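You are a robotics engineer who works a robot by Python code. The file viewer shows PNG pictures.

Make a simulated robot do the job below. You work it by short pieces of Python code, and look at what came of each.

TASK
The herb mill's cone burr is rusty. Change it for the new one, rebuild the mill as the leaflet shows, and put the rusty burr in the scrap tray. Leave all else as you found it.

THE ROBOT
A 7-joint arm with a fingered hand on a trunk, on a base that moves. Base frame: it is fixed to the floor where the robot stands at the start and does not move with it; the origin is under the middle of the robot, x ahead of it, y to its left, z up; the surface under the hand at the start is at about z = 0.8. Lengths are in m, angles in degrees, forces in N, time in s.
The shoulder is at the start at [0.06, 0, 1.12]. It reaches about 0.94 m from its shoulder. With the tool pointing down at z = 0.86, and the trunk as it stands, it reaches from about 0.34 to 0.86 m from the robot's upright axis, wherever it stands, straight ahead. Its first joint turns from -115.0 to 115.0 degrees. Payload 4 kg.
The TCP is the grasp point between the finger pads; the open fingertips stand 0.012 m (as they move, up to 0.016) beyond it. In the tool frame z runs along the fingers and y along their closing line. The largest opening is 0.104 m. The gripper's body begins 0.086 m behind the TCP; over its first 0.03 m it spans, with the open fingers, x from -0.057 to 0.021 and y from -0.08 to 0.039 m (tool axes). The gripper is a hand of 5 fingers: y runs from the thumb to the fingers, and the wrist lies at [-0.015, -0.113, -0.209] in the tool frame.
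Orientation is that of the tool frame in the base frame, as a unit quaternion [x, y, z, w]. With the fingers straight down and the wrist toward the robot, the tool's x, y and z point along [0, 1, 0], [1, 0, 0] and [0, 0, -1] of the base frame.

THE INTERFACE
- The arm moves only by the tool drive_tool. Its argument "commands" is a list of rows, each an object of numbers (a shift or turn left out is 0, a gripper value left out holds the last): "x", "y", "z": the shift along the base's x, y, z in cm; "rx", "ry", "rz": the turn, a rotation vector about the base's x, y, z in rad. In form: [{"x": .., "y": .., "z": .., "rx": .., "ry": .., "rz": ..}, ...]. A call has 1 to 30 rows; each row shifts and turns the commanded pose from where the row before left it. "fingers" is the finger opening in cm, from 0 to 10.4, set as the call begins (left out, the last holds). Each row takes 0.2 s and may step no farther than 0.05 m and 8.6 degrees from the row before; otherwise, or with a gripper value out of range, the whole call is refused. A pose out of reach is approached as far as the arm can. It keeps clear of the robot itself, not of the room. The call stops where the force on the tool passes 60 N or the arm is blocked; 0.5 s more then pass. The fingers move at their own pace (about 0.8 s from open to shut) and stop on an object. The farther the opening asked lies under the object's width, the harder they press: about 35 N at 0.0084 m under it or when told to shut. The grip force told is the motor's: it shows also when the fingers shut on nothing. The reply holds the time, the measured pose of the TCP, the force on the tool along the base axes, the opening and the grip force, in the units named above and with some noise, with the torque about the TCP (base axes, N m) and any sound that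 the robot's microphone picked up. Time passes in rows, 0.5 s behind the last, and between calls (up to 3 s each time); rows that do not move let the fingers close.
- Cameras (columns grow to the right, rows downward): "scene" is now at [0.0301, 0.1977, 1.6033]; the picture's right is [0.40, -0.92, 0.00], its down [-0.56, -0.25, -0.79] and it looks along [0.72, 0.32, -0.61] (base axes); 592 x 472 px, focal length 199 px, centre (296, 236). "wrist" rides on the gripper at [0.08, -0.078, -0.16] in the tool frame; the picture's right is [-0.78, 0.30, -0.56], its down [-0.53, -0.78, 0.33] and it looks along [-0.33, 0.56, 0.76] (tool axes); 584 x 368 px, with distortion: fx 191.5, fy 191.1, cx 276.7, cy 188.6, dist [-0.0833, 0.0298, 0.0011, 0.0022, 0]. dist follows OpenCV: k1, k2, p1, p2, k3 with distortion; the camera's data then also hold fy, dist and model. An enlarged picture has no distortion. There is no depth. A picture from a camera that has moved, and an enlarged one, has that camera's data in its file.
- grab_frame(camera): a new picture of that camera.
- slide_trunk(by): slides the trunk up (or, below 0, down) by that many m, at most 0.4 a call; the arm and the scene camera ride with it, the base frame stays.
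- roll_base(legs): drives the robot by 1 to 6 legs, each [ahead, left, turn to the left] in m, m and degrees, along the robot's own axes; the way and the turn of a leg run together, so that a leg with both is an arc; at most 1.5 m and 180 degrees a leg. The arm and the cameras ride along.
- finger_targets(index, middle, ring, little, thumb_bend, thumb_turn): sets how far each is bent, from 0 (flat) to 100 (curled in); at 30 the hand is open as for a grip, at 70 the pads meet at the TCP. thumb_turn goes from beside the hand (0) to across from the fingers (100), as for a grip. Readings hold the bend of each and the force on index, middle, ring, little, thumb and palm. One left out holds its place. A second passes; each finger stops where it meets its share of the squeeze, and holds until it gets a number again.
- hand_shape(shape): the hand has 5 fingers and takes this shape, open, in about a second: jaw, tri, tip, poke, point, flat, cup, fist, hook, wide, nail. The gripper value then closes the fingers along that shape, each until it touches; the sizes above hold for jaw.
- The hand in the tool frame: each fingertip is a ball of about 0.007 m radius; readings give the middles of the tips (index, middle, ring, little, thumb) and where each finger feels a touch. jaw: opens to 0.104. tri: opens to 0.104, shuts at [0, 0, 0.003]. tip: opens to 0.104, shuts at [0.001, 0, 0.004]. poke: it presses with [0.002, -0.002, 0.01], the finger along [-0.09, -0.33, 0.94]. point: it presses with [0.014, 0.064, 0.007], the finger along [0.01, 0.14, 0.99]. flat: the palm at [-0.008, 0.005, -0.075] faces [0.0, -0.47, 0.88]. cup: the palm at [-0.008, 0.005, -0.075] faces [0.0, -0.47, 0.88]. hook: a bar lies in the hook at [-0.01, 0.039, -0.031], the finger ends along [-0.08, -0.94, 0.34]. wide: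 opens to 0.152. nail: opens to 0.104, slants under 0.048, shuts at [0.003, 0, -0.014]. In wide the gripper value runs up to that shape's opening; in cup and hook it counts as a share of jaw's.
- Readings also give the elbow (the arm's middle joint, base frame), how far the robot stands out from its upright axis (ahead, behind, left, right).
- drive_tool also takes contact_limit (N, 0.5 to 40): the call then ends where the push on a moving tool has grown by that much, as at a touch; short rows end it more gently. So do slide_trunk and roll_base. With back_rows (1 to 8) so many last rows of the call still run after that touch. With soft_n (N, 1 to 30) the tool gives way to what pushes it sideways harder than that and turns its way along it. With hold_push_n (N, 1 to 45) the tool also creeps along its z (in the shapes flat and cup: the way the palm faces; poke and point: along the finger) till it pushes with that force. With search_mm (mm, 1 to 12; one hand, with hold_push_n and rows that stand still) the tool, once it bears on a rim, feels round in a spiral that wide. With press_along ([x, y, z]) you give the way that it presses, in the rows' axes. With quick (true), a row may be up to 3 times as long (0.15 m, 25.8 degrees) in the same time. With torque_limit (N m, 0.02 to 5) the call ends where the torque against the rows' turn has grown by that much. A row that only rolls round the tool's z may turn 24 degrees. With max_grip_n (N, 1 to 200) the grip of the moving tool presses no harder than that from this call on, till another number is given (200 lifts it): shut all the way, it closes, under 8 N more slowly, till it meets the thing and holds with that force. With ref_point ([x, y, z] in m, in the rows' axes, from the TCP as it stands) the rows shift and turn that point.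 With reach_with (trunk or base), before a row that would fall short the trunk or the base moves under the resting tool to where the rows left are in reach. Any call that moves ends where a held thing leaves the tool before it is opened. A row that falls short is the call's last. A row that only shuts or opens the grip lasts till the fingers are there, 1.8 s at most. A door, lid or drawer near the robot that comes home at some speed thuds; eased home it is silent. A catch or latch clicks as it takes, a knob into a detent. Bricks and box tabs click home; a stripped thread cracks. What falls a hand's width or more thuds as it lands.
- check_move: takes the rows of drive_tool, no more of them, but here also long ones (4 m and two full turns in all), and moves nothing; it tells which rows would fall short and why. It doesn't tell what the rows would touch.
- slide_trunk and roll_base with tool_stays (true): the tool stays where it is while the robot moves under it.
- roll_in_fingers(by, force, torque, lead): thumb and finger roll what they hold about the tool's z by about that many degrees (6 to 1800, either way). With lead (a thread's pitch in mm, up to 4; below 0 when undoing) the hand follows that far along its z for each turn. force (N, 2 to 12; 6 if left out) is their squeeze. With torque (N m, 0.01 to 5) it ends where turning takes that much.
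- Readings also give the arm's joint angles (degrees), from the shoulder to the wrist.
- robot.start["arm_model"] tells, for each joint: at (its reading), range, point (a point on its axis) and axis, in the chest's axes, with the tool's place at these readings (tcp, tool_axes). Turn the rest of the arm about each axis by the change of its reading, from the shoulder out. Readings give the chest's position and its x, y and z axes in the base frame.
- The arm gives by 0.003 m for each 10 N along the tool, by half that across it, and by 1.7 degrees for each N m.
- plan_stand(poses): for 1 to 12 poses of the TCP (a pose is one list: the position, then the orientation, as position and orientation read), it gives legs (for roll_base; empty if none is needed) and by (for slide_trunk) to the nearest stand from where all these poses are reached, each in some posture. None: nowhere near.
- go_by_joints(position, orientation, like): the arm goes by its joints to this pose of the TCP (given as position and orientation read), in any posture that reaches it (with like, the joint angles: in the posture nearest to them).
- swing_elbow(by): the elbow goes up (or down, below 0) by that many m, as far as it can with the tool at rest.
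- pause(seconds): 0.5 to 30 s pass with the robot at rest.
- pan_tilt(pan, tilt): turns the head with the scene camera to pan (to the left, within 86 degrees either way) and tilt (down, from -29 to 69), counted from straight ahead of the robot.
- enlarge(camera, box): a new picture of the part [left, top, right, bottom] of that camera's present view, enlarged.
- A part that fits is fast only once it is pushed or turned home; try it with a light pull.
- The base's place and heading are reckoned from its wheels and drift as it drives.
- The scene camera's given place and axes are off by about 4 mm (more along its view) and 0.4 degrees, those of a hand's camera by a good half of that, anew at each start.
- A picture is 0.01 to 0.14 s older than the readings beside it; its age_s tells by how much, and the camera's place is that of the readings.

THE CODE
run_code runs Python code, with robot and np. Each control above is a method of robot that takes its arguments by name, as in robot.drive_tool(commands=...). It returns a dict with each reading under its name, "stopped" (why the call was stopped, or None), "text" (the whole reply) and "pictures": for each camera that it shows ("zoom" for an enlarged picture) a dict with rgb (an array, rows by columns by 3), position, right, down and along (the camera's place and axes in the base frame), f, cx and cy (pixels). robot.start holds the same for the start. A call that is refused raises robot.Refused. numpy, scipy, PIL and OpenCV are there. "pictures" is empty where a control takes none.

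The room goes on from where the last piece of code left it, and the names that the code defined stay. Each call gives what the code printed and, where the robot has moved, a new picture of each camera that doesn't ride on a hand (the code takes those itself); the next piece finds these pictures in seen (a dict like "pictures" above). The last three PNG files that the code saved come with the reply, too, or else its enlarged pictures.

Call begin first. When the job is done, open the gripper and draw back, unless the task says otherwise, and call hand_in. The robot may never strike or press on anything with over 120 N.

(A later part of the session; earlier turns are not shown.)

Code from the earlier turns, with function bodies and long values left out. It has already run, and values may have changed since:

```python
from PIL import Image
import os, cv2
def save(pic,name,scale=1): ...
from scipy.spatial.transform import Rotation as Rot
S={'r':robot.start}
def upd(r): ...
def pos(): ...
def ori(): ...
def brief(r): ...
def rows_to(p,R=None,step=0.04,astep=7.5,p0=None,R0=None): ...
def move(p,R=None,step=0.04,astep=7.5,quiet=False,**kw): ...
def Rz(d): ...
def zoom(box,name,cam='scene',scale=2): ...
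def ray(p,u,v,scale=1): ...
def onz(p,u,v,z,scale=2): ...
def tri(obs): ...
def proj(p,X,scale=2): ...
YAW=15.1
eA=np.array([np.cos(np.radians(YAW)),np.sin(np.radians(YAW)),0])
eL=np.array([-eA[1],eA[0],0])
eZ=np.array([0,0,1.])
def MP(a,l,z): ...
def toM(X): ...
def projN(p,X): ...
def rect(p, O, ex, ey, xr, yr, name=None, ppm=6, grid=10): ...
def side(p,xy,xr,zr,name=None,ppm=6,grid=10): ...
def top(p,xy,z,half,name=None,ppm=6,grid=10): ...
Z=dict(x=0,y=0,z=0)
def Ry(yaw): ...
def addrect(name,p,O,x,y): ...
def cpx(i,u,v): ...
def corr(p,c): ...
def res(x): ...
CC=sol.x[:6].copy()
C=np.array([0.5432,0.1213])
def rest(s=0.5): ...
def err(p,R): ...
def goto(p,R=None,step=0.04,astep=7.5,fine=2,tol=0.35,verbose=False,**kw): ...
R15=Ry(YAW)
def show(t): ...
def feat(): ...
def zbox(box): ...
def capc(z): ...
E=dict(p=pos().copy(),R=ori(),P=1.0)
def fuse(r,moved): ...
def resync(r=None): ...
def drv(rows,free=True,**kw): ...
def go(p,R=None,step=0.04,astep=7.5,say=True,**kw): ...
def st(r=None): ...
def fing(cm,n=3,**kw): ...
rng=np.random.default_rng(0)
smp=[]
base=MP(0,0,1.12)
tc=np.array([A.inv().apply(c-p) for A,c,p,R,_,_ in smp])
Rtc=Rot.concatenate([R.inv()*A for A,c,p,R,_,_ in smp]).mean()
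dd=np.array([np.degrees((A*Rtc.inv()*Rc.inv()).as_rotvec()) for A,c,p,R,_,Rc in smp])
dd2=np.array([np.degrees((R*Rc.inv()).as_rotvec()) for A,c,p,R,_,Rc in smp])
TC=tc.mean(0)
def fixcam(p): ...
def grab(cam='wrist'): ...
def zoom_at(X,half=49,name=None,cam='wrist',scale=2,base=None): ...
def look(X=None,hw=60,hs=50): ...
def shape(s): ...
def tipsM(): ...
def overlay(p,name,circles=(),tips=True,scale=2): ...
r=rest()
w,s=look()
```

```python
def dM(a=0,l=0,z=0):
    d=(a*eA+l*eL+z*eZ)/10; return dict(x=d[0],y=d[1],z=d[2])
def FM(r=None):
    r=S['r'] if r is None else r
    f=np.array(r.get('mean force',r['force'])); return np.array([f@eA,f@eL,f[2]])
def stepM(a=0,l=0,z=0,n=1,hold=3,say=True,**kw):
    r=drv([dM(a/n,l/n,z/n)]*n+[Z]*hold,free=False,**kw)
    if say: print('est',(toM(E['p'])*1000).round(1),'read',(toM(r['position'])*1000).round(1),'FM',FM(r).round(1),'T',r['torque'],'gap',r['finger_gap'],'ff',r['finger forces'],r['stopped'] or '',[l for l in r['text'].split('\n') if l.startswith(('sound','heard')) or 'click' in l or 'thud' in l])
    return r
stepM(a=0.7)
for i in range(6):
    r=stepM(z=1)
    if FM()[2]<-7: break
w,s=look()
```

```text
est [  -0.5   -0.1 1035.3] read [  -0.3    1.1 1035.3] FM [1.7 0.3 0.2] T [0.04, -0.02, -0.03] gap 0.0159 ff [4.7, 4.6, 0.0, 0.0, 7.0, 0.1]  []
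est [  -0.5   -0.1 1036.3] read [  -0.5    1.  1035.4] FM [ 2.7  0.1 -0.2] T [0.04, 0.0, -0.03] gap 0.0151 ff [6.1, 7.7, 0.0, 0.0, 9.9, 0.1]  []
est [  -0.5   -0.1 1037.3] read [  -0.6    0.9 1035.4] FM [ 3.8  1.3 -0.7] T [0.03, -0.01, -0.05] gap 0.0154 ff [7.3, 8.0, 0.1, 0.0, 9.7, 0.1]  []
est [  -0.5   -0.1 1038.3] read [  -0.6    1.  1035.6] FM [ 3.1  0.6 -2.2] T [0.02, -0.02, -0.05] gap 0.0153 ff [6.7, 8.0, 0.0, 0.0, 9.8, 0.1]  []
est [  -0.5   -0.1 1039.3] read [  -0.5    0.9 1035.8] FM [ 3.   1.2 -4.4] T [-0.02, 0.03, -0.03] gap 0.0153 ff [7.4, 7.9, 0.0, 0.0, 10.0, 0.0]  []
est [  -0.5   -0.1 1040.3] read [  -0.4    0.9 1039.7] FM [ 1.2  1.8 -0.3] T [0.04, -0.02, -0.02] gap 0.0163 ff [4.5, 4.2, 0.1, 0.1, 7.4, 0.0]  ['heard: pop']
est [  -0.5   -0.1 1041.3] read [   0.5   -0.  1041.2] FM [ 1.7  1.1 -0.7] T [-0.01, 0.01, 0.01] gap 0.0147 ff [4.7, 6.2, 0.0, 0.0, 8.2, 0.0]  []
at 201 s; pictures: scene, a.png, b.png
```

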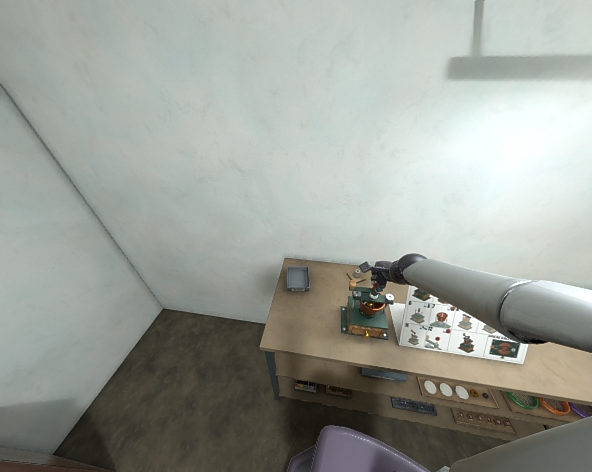

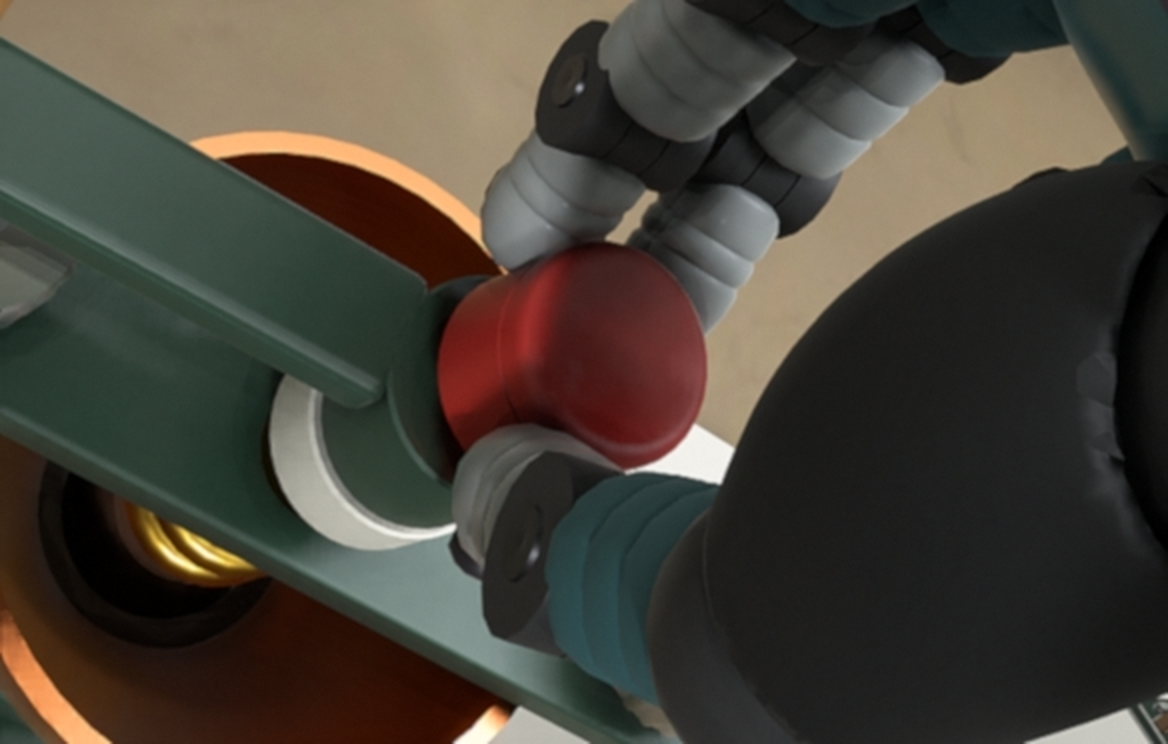

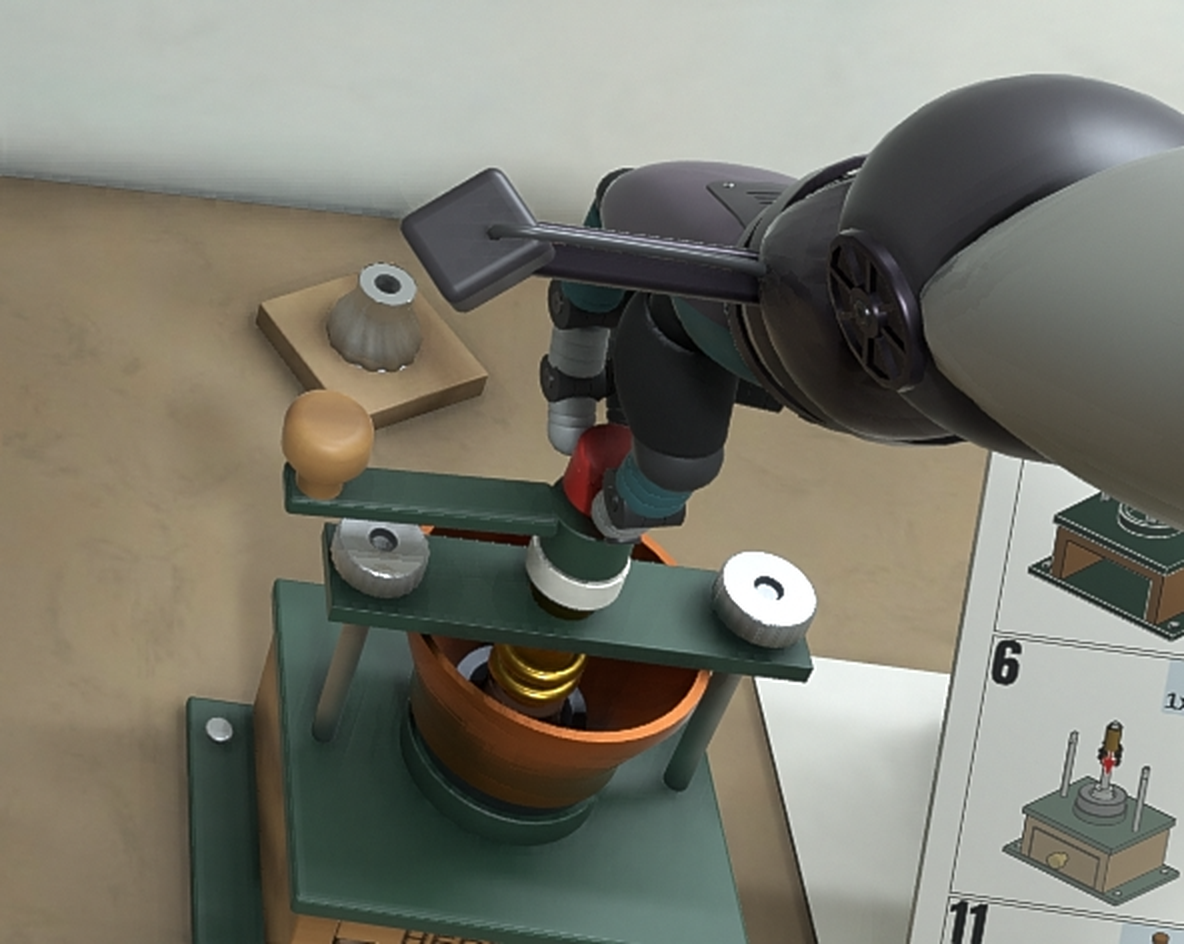

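```python
stepM(a=0.6,l=0.5,z=4,n=2)
stepM(z=8,n=3)
stepM(z=20,n=3)
w,s=look(E['p']-[0,0,0.02])
top(w,C,1.033,20,'c.png',ppm=20,grid=5);
```

```text
est [   0.1    0.4 1045.3] read [  -1.     0.4 1044.2] FM [ 0.1  0.2 -0.2] T [0.01, -0.02, -0.01] gap 0.0161 ff [3.9, 4.3, 0.1, 0.1, 7.5, 0.0]  []
est [   0.1    0.4 1053.3] read [   0.1   -0.9 1051.9] FM [-0.3 -0.2 -0.3] T [0.03, 0.01, 0.0] gap 0.016 ff [4.0, 4.2, 0.1, 0.1, 7.4, 0.0]  []
est [   0.1    0.4 1073.3] read [  -0.4    0.9 1072.8] FM [-0.2  0.1 -0.1] T [-0.03, 0.01, -0.02] gap 0.016 ff [3.9, 4.3, 0.0, 0.0, 7.4, 0.1]  []
at 205 s; pictures: scene, a.png, b.png, c.png
```

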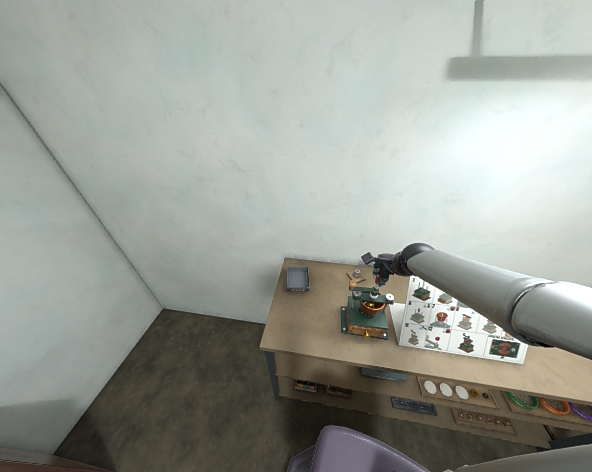

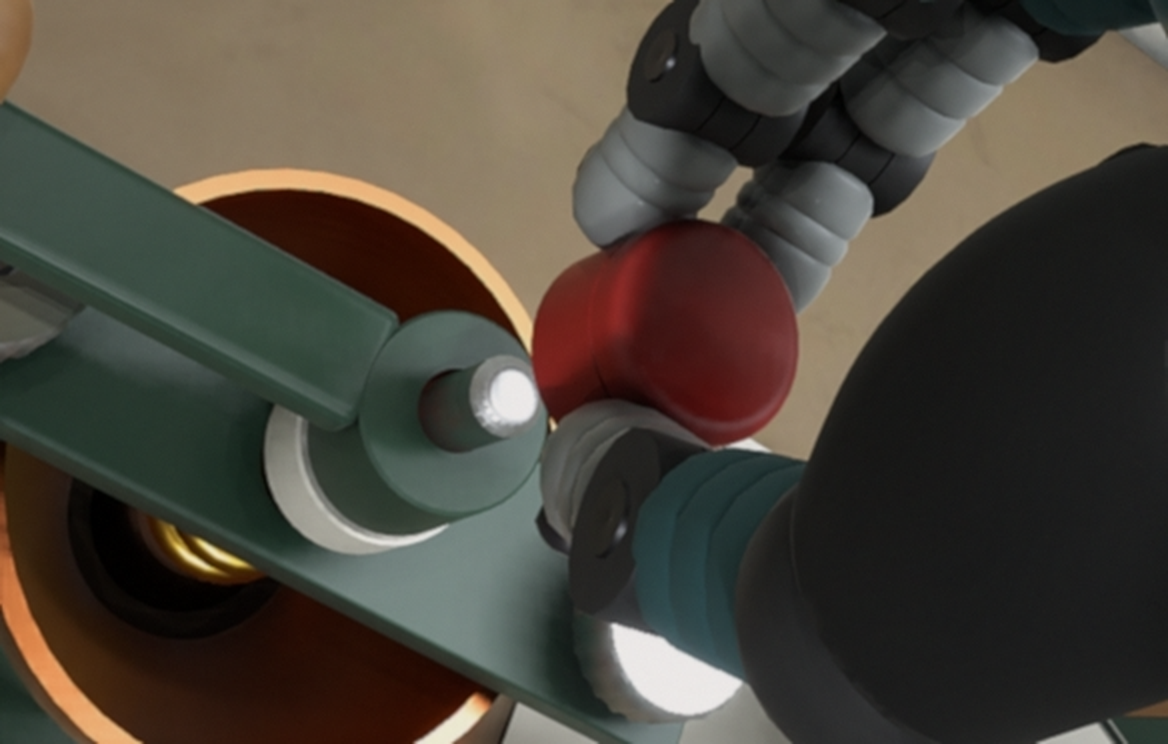

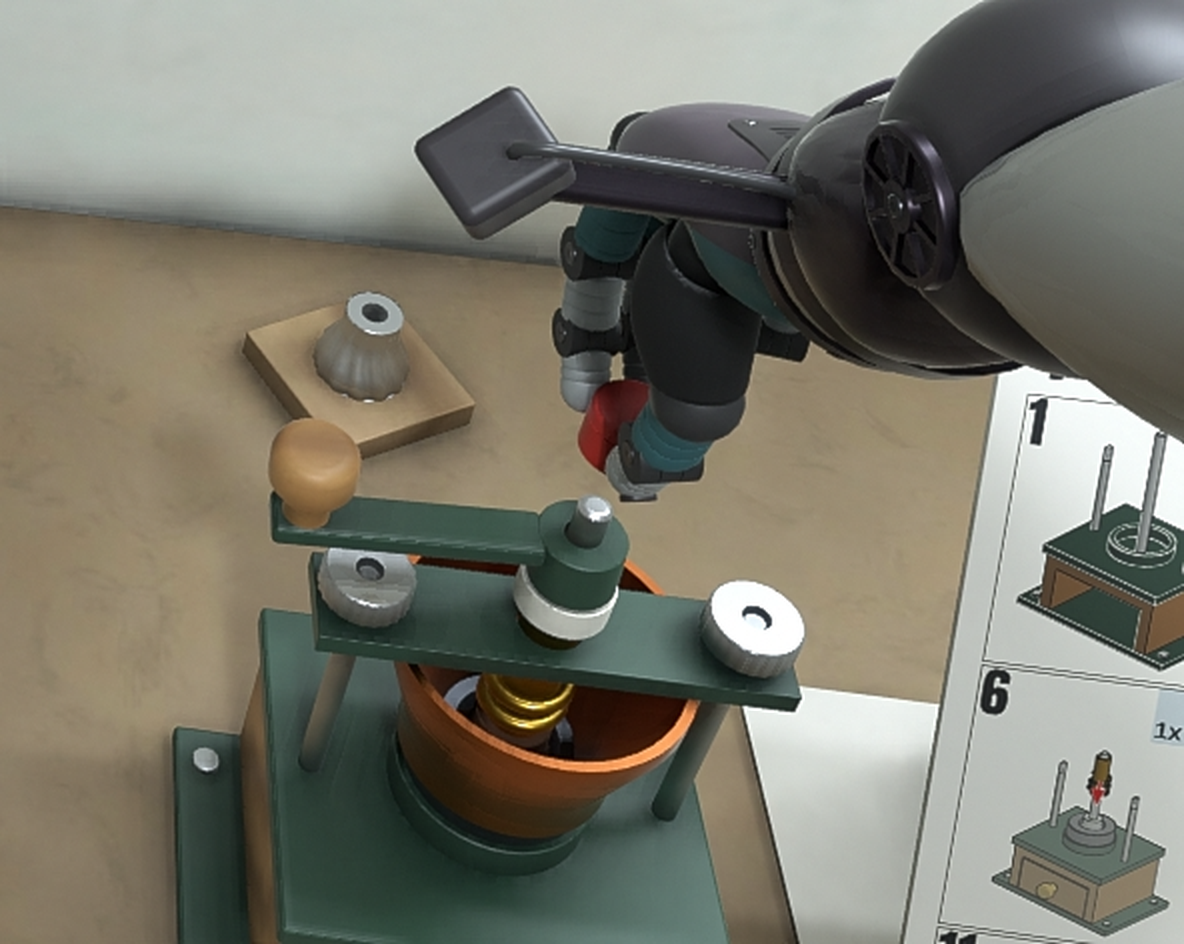

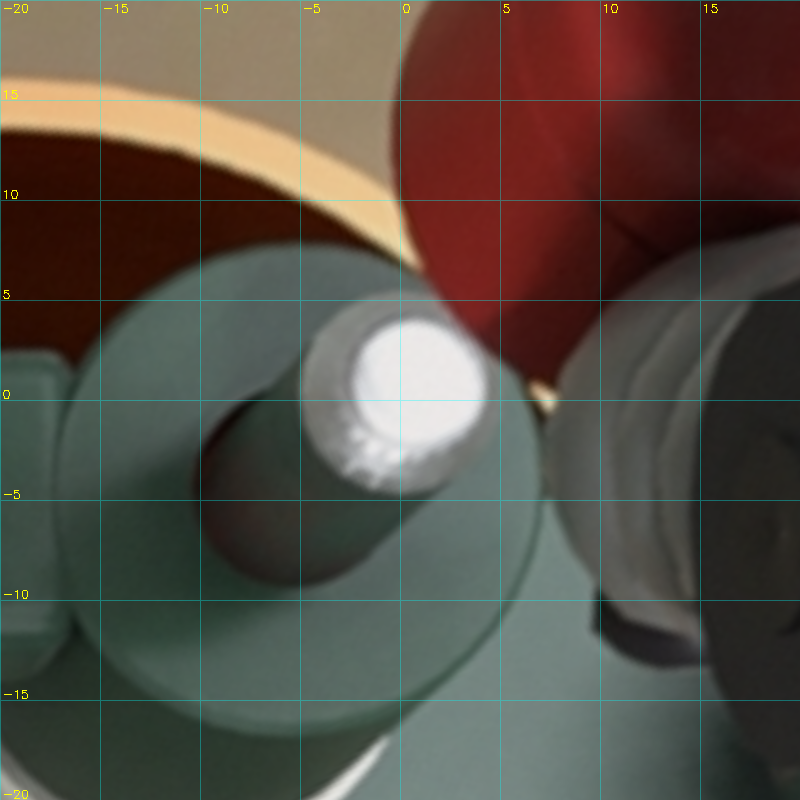

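```python
LOG={}
LOG['cap_take']=dict(z=1.0353,pic=w)
def touchdown(maxmm,lim=2.5,stepmm=1.5,**kw):
    n=int(np.ceil(maxmm/stepmm))
    r=drv([dM(z=-stepmm)]*n,free=False,contact_limit=lim,**kw); st(r); return r
go(MP(0,0,1.10))
go(MP(-0.115,0.33,1.10))
go(MP(-0.115,0.33,0.835))
print(S['r']['joint angles'],S['r']['elbow'])
pre=E['p'].copy()
r=touchdown(30); rest(); st()
w,s=look()
```

```text
est [  -0.2    0.4 1099.5] read [  -0.6    1.3 1098.5] F [-0.1, -0.2, -0.1] T [-0.01, 0.0, 0.06] gap 0.016 gf 9.0 ff [3.9, 4.3, 0.1, 0.1, 7.4, 0.0] ['touch: [[0.0071, 0.0084, 0.0032], [-0.0073, 0.0096, 0.0029], -, -, [-0.0011, -0.0104, 0.0022]]']
  (estimate off by [-0.9 -3.3  2.6] )
est [-116.7  327.  1102.6] read [-116.7  327.  1102.6] F [-0.6, 0.4, -0.1] T [0.02, 0.0, -0.01] gap 0.015 gf 8.6 ff [4.2, 5.2, 0.0, 0.0, 8.8, 0.0] ['touch: [[0.0073, 0.0092, 0.0031], [-0.0084, 0.0104, 0.0024], -, -, [-0.0004, -0.0115, 0.0025]]']
  (estimate off by [ 1.1  4.3 -0.1] )
est [-112.8  333.8  834.9] read [-112.8  333.8  834.9] F [-0.1, -0.4, -1.1] T [-0.01, 0.0, 0.02] gap 0.0147 gf 8.2 ff [3.5, 5.5, 0.0, 0.1, 8.1, 0.1] ['touch: [[0.0064, 0.0097, 0.0043], [-0.0068, 0.0094, 0.0031], -, -, [-0.0005, -0.0117, 0.0019]]']
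[-41.4, 50.2, 28.0, 108.7, -102.4, 44.4, 131.9] [0.2617, 0.178, 1.3404]
est [-111.5  332.5  813.1] read [-111.5  332.5  813.1] F [-0.5, -0.7, 1.0] T [0.01, -0.04, 0.01] gap 0.016 gf 10.2 ff [4.9, 5.8, 0.0, 0.0, 9.2, 0.1] ['touch: [[0.0072, 0.0073, 0.0028], [-0.0067, 0.011, 0.0036], -, -, [-0.0009, -0.0119, 0.0019]]', "stopped in row 15: the force on the tool changed by as much as was asked; the commanded pose now lies on the row's line, as far along as the tool got"]
est [-111.5  332.5  813.1] read [-111.6  332.4  813.3] F [-0.02, -0.02, 0.61] T [-0.02, -0.02, 0.0] gap 0.0153 gf 8.7 ff [3.9, 4.8, 0.0, 0.0, 7.4, 0.0] ['touch: [[0.007, 0.0081, 0.004], [-0.0066, 0.0105, 0.0029], -, -, [-0.0013, -0.0111, 0.0011]]']
at 215 s; pictures: scene, a.png, b.png
```

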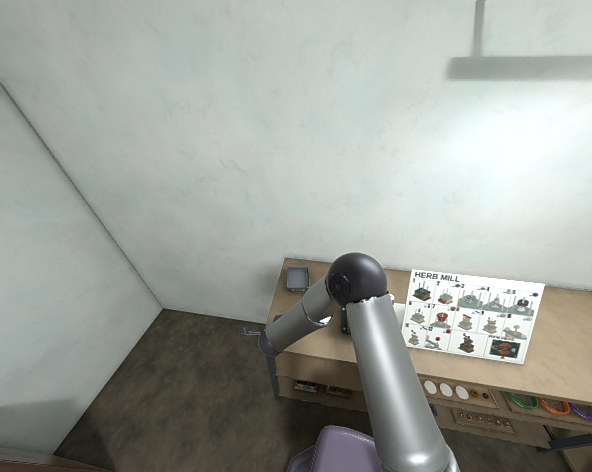

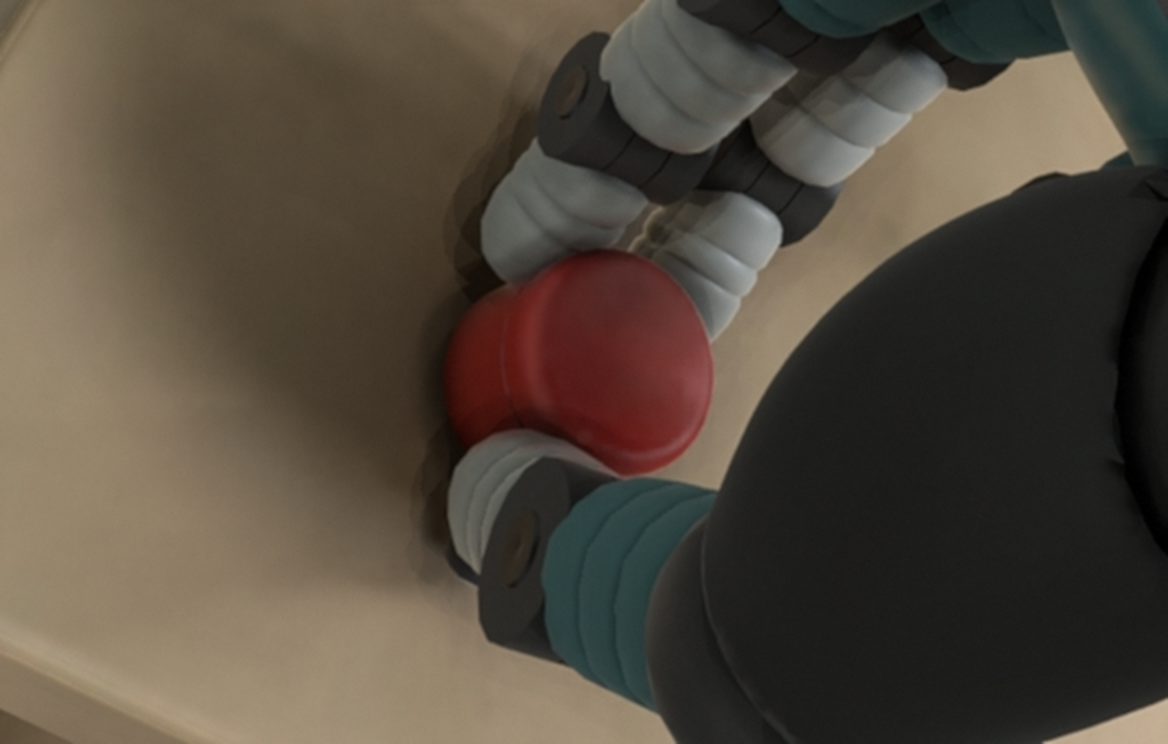

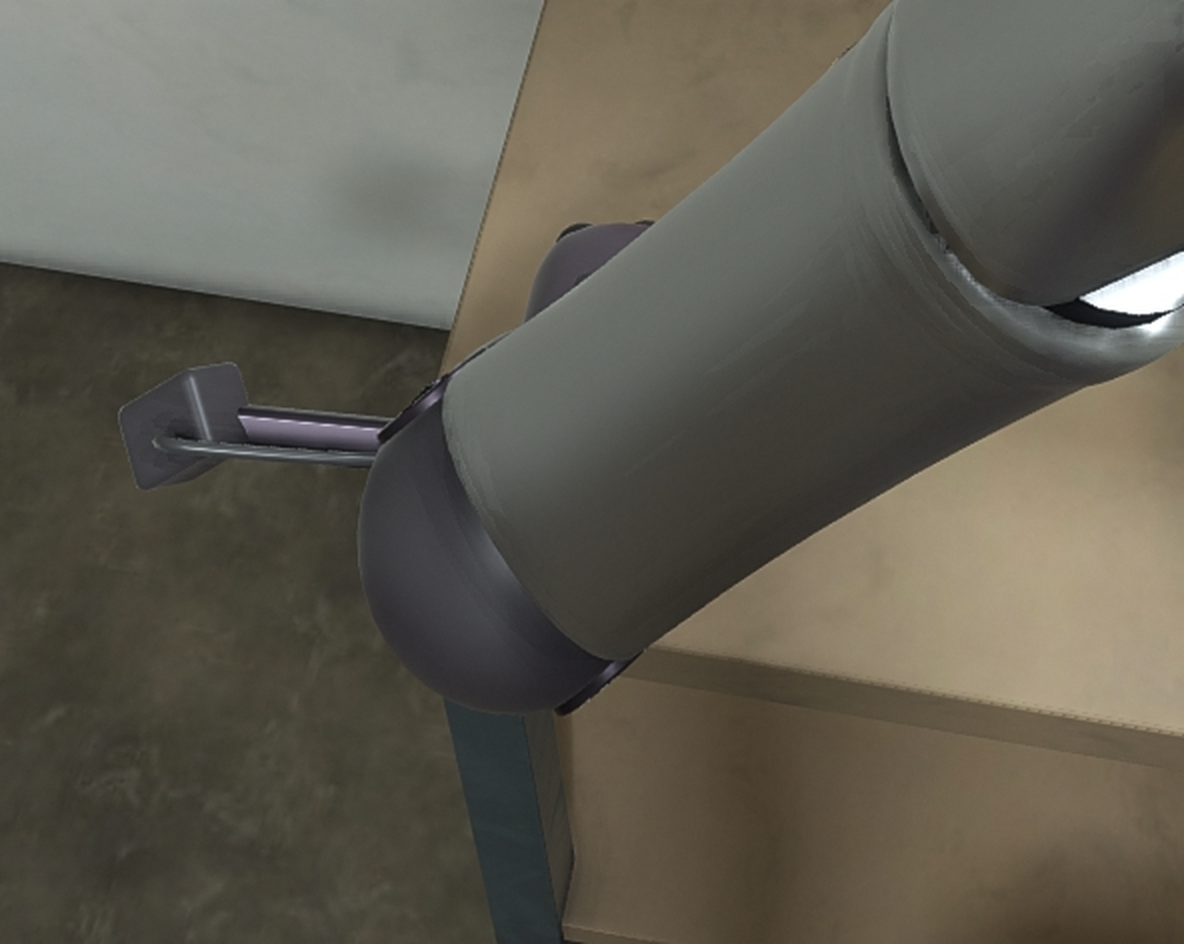

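```python
def drv(rows,free=True,**kw):
    r=upd(robot.drive_tool(commands=rows,**kw))
    d=np.zeros(3); R0=E['R']; rv=Rot.identity()
    for w in rows:
        d+=np.array([w.get('x',0),w.get('y',0),w.get('z',0)])/100
        rv=Rot.from_rotvec([w.get('rx',0),w.get('ry',0),w.get('rz',0)])*rv
    rp=np.array(r['position']); L=np.linalg.norm(d)
    if 'hold_push_n' in kw or 'soft_n' in kw or 'ref_point' in kw:
        E['R']=rv*R0; resync(r); return r
    if r['stopped']:
        if L>1e-6 and "on the row's line" in r['text']:
            u=d/L; s=(rp-E['p'])@u; E['p']=E['p']+u*s; E['R']=Rot.from_rotvec(rv.as_rotvec()*np.clip(s/L,0,1))*R0; E['P']=max(E['P'],0.4)
        else: E['R']=rv*R0; resync(r)
        return r
    E['p']=E['p']+d; E['R']=rv*R0; E['P']+=0.005+0.3*L
    if np.linalg.norm(rp-E['p'])>0.004:
        print('  (estimate off by',((rp-E['p'])*1000).round(1),')')
        if free: resync(r)
    elif free:
        fuse(r,L)
        if rv.magnitude()>0.02: E['R']=Rot.from_rotvec(0.25*(ori()*E['R'].inv()).as_rotvec())*E['R']
    return r
def go(p,R=None,step=0.03,astep=6,say=True,**kw):
    rows=rows_to(p,R,step,astep,p0=E['p'],R0=E['R'])
    for i in range(0,len(rows),27):
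        r=drv(rows[i:i+27]+([Z]*3 if 'contact_limit' not in kw else []),**kw)
        if r['stopped']: break
    if say or r['stopped']: st(r)
    return r
def st(r=None):
    r=S['r'] if r is None else r
    known=('clock','position','orientation','force','mean force','torque','finger_gap','grasp_force','shape','bend','finger forces','fingertips','joint','elbow','trunk','robot x','stands','chest','head','touch')
    extra=[l[:110] for l in r['text'].split('\n') if not l.startswith(known)]
    print('est',(toM(E['p'])*1000).round(1),'read',(toM(r['position'])*1000).round(1),'FM',FM(r).round(1),'T',r.get('torque'),'gap',r.get('finger_gap'),'gf',r.get('grasp_force'),'ff',r.get('finger forces'),extra or '')
def up(dz,**kw): return go(E['p']+[0,0,dz],**kw)
LOG['cap_park']=E['p'].copy()
fing(4.0,4); st()
up(0.01,step=0.005); up(0.04)
w=zoom_at(LOG['cap_park'],60,'a.png')
go(MP(-0.115,0.33,1.10)); go(MP(0,0,1.10))
w=zoom_at(MP(0,0.03,1.02),70,'b.png')
side(w,C,(-110,30),(970,1070),'c.png',ppm=8)
```

```text
est [-111.5  332.5  813.1] read [-111.6  332.4  813.1] FM [ 0.1 -0.1  0.2] T [-0.03, 0.01, 0.03] gap 0.0399 gf 0.1 ff [0.0, 0.0, 0.1, 0.0, 0.0, 0.0] 
est [-111.2  334.2  822.8] read [-111.   335.2  822.7] FM [ 0.1 -0.  -0.1] T [-0.01, 0.04, -0.01] gap 0.0399 gf 0.1 ff [0.0, 0.1, 0.0, 0.0, 0.1, 0.0] 
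est [-111.3  333.2  862.9] read [-111.4  331.7  862.9] FM [-0.1 -0.   0. ] T [0.03, -0.02, -0.03] gap 0.0399 gf 0.0 ff [0.1, 0.0, 0.0, 0.0, 0.1, 0.1] 
est [-115.5  330.2 1100. ] read [-116.4  330.4 1099.9] FM [ 0.  -0.1  0.2] T [0.01, -0.01, -0.01] gap 0.0399 gf 0.1 ff [0.1, 0.0, 0.1, 0.0, 0.1, 0.0] 
est [   0.6   -0.4 1099.8] read [   1.7   -1.1 1099.4] FM [ 0.2 -0.1  0. ] T [0.02, -0.03, 0.03] gap 0.0399 gf 0.1 ff [0.0, 0.0, 0.0, 0.0, 0.0, 0.0]
at 225 s; pictures: scene, a.png, b.png, c.png
```

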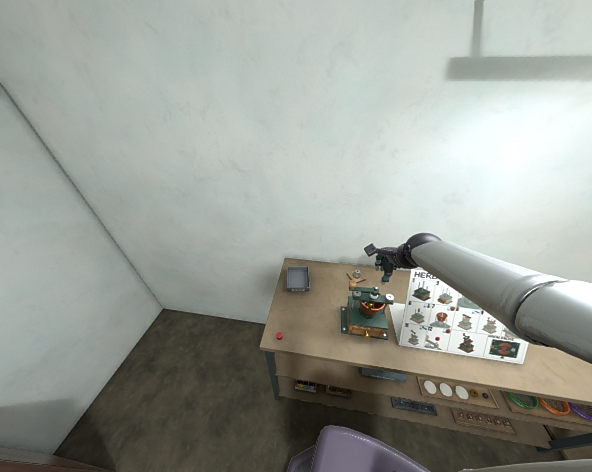

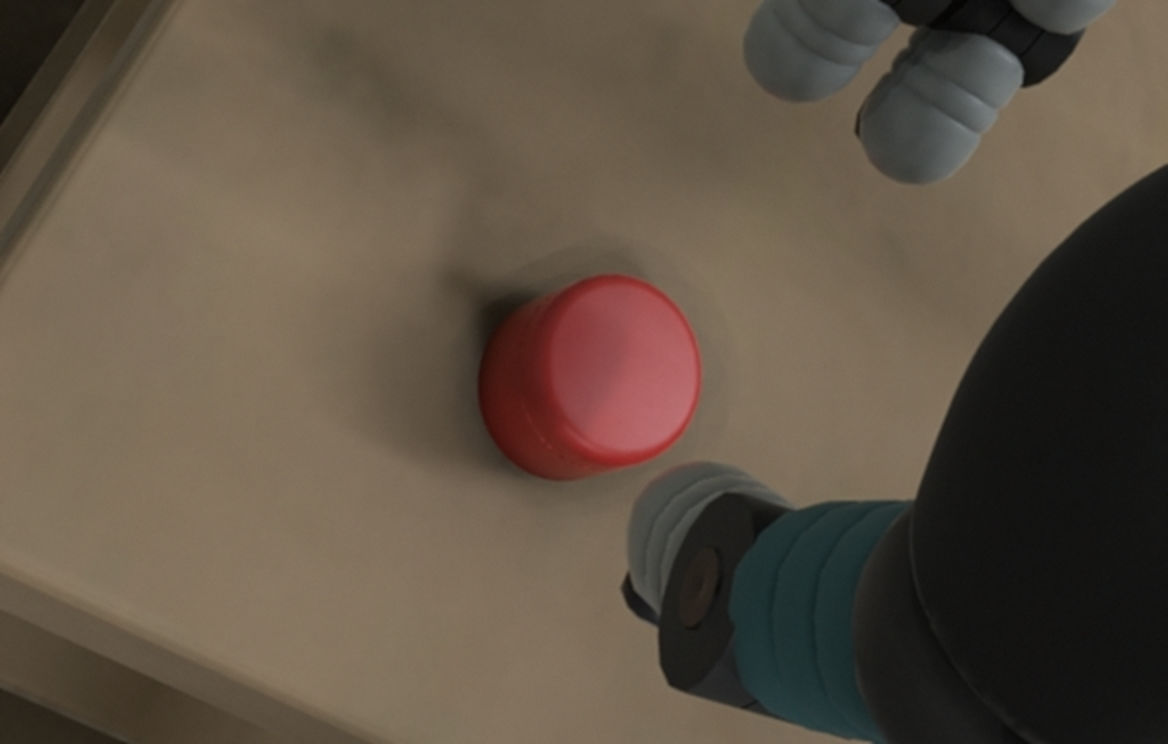

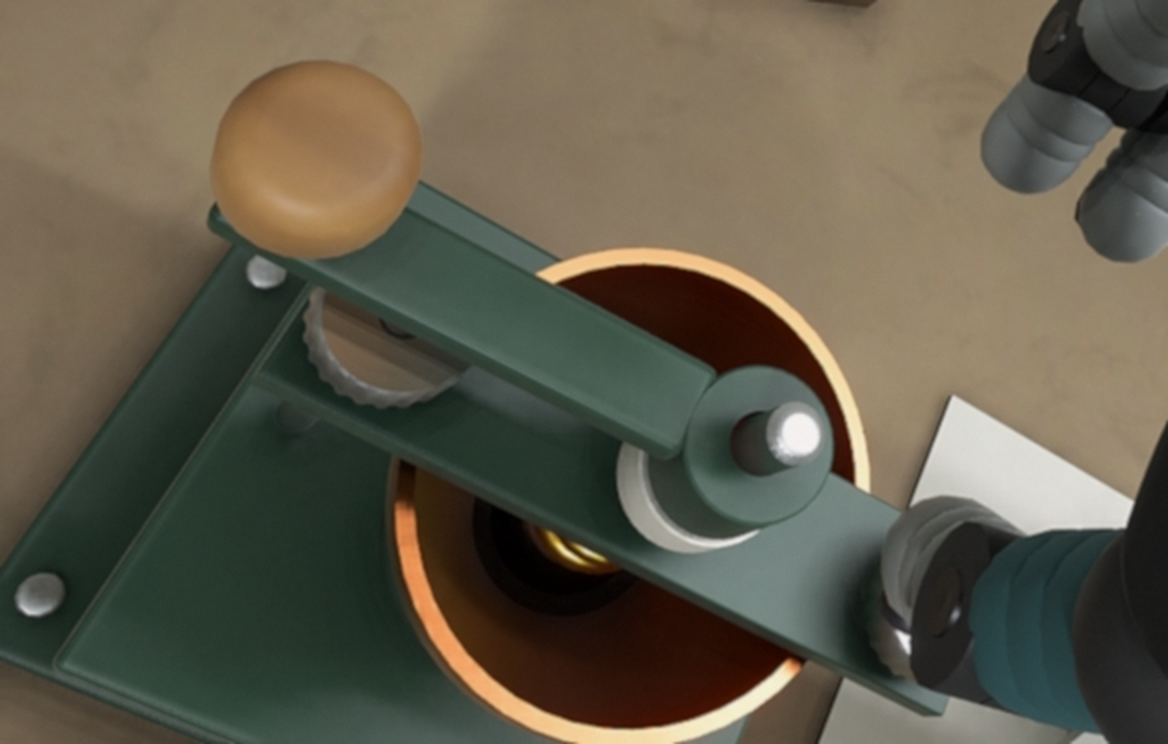

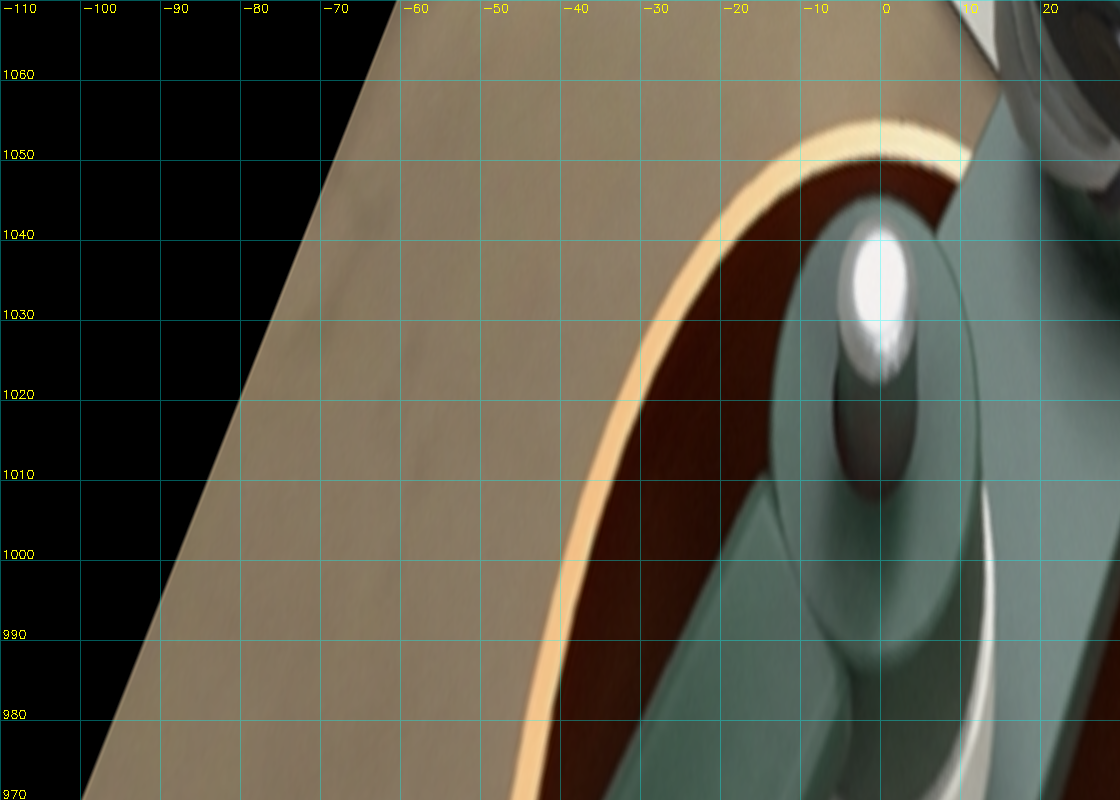

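```python
fing(4.4,2)
go(MP(0,0.0005,1.05),R15)
go(MP(0,0.0005,1.015),step=0.006,contact_limit=4)
r=fing(0,6,max_grip_n=16); st(); print(r['fingertips'],r.get('touch'))
w0=zoom_at(MP(0,0.03,1.02),70,'c.png')
for dz in [1,2,3]:
    stepM(z=dz)
w=zoom_at(MP(0,0.03,1.02),70,'a.png'); s=zoom_at(E['p'],50,'b.png',cam='scene')
```

```text
est [  -0.5    0.7 1050.1] read [  -1.8    1.2 1050.5] FM [ 0.2  0.4 -0.2] T [0.01, -0.02, 0.02] gap 0.0429 gf 0.0 ff [0.0, 0.0, 0.1, 0.1, 0.0, 0.0] 
est [  -0.2    0.4 1015.2] read [  -1.     0.1 1015.9] FM [-0.3 -0.1  0.4] T [-0.02, -0.02, -0.01] gap 0.0429 gf 0.1 ff [0.1, 0.0, 0.0, 0.0, 0.0, 0.1] 
est [  -0.2    0.4 1015.2] read [  -0.7   -0.  1015.4] FM [ 1. -0.  0.] T [-0.01, -0.02, -0.03] gap 0.0199 gf 11.2 ff [5.8, 5.1, 0.1, 0.1, 8.7, 0.0] 
[[0.01, 0.0154, 0.0041], [-0.0081, 0.0172, 0.0042], [-0.0248, -0.007, -0.062], [-0.0359, -0.0078, -0.0681], [0.0004, -0.0177, 0.0032]] [[0.0071, 0.0124, 0.004], [-0.0061, 0.0123, 0.0045], None, None, [-0.0002, -0.0125, 0.0031]]
est [  -0.2    0.4 1016.2] read [  -0.6    0.1 1016. ] FM [ 1.6 -0.1 -0. ] T [0.02, -0.03, 0.02] gap 0.02 ff [5.5, 5.0, 0.0, 0.0, 9.0, 0.0]  []
est [  -0.2    0.4 1018.2] read [  -1.6    0.3 1018.9] FM [1.1 0.3 0.2] T [0.02, 0.02, -0.02] gap 0.0199 ff [5.4, 4.9, 0.0, 0.0, 9.1, 0.0]  []
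est [  -0.2    0.4 1021.2] read [   0.     0.4 1021.3] FM [ 0.7 -0.  -2.5] T [-0.03, -0.01, 0.04] gap 0.0189 ff [7.9, 6.8, 0.1, 0.0, 13.0, 0.0]  []
at 234 s; pictures: scene, c.png, a.png, b.png
```

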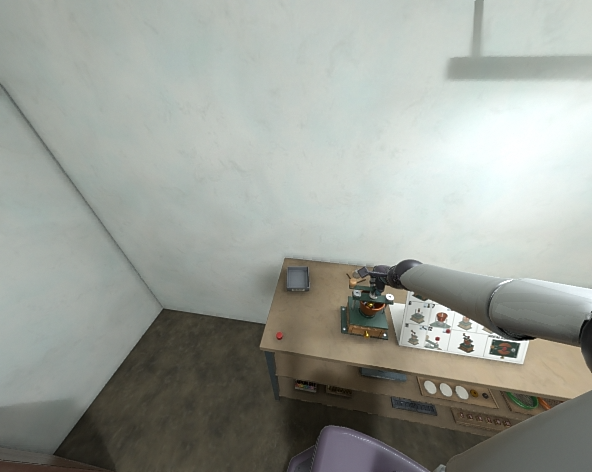

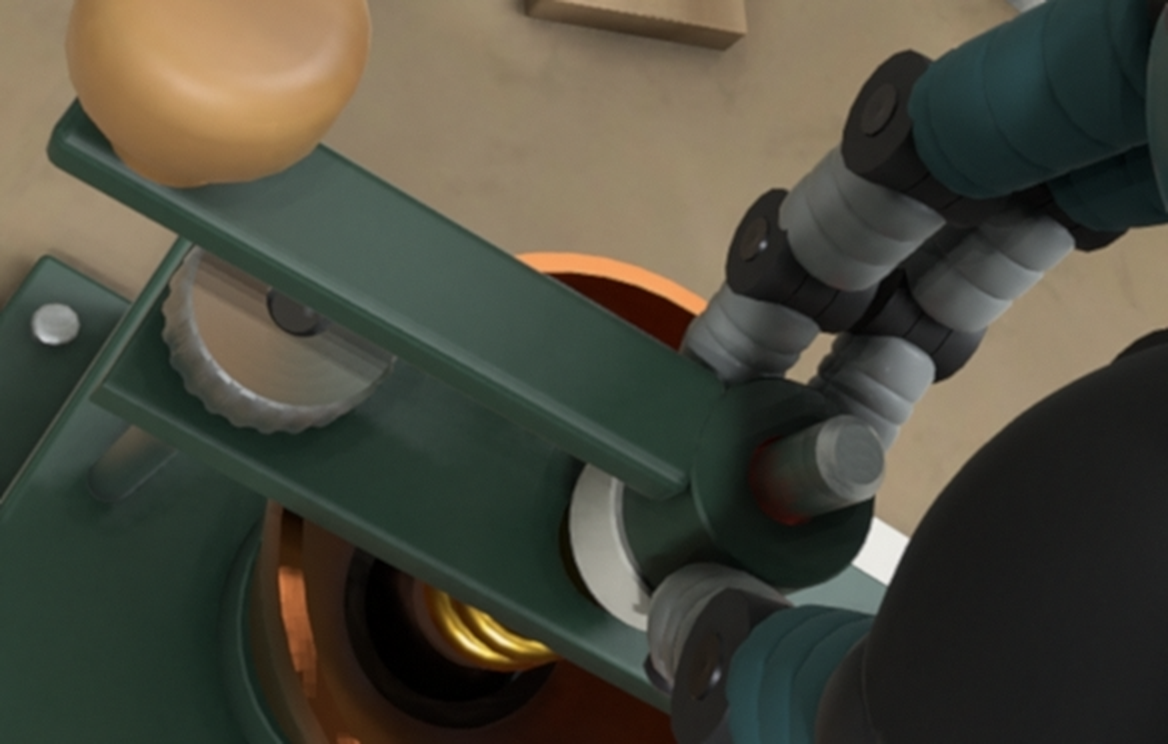

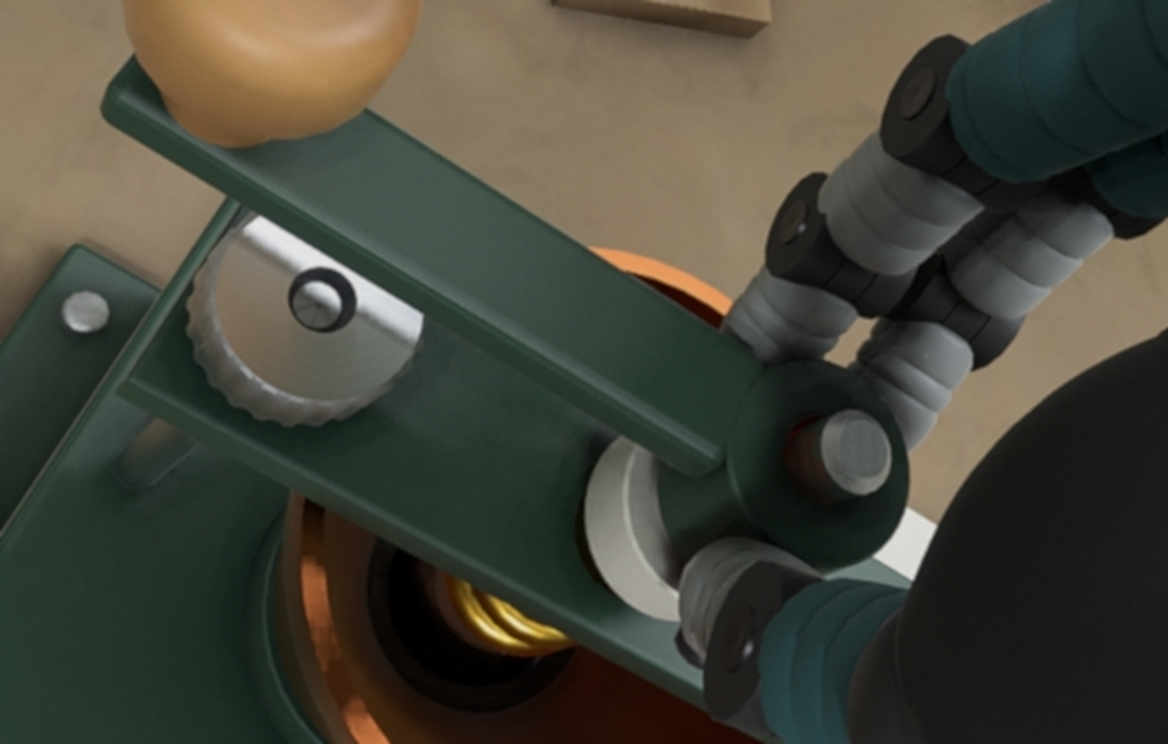

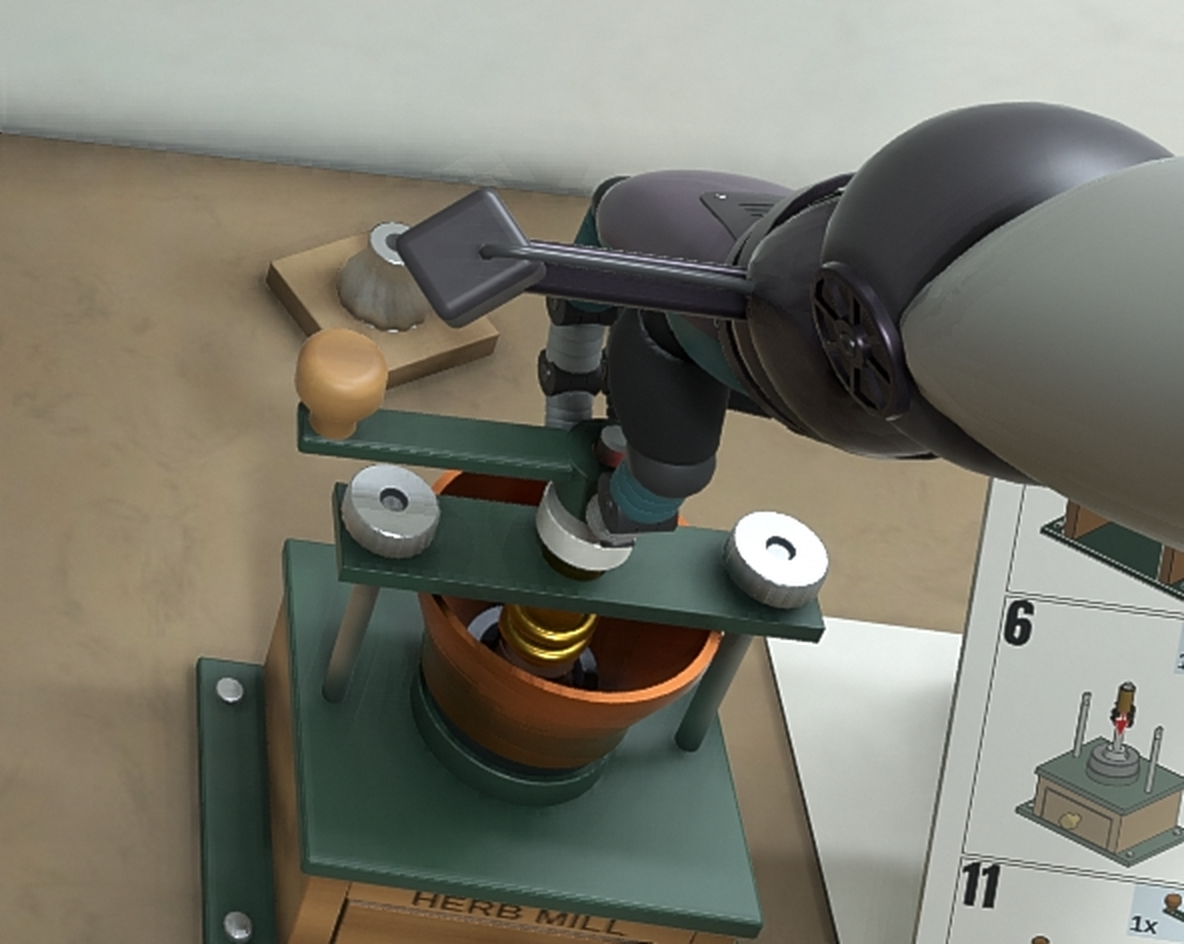

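```python
stepM(a=0.3,z=3,n=2)
for dz in [5,5,5,5,6]:
    r=stepM(z=dz,n=3)
    if FM()[2]<-6: break
else:
    stepM(z=12,n=3)
w=zoom_at(E['p']+0.03*eL,80,'a.png'); s=zoom_at(E['p'],50,'b.png',cam='scene')
```

```text
est [   0.1    0.4 1024.2] read [  -0.4   -1.4 1024.7] FM [ 0.2 -0.  -3. ] T [0.05, 0.0, 0.01] gap 0.0184 ff [8.2, 7.4, 0.0, 0.0, 14.0, 0.0]  []
est [   0.1    0.4 1029.2] read [   0.3    1.1 1031.2] FM [ 0.3 -0.1 -2.2] T [0.0, 0.0, 0.0] gap 0.0183 ff [8.1, 7.6, 0.0, 0.1, 14.1, 0.0]  []
est [   0.1    0.4 1034.2] read [  -0.    -1.3 1034.2] FM [-0.2  1.9 -2.3] T [0.02, 0.01, 0.04] gap 0.0183 ff [9.0, 6.5, 0.1, 0.0, 13.8, 0.0]  []
est [   0.1    0.4 1039.2] read [  -0.9   -1.1 1041. ] FM [-0.1  2.8 -2.2] T [0.01, -0.03, 0.0] gap 0.0184 ff [8.9, 7.9, 0.0, 0.1, 13.8, 0.0]  []
est [   0.1    0.4 1044.2] read [  -0.2   -1.  1045.6] FM [-0.5  2.5 -2.1] T [0.02, 0.03, 0.0] gap 0.0186 ff [8.3, 7.4, 0.0, 0.0, 13.9, 0.1]  []
est [   0.1    0.4 1050.2] read [   1.    -0.6 1051.5] FM [ 0.2  0.4 -0.5] T [-0.05, -0.05, 0.02] gap 0.0181 ff [6.9, 7.7, 0.0, 0.0, 13.4, 0.0]  []
est [   0.1    0.4 1062.2] read [  -0.6   -0.4 1063.9] FM [-0.3  0.4 -1. ] T [-0.08, 0.01, -0.01] gap 0.0179 ff [7.4, 6.9, 0.0, 0.1, 13.4, 0.0]  []
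at 243 s; pictures: scene, a.png, b.png
```

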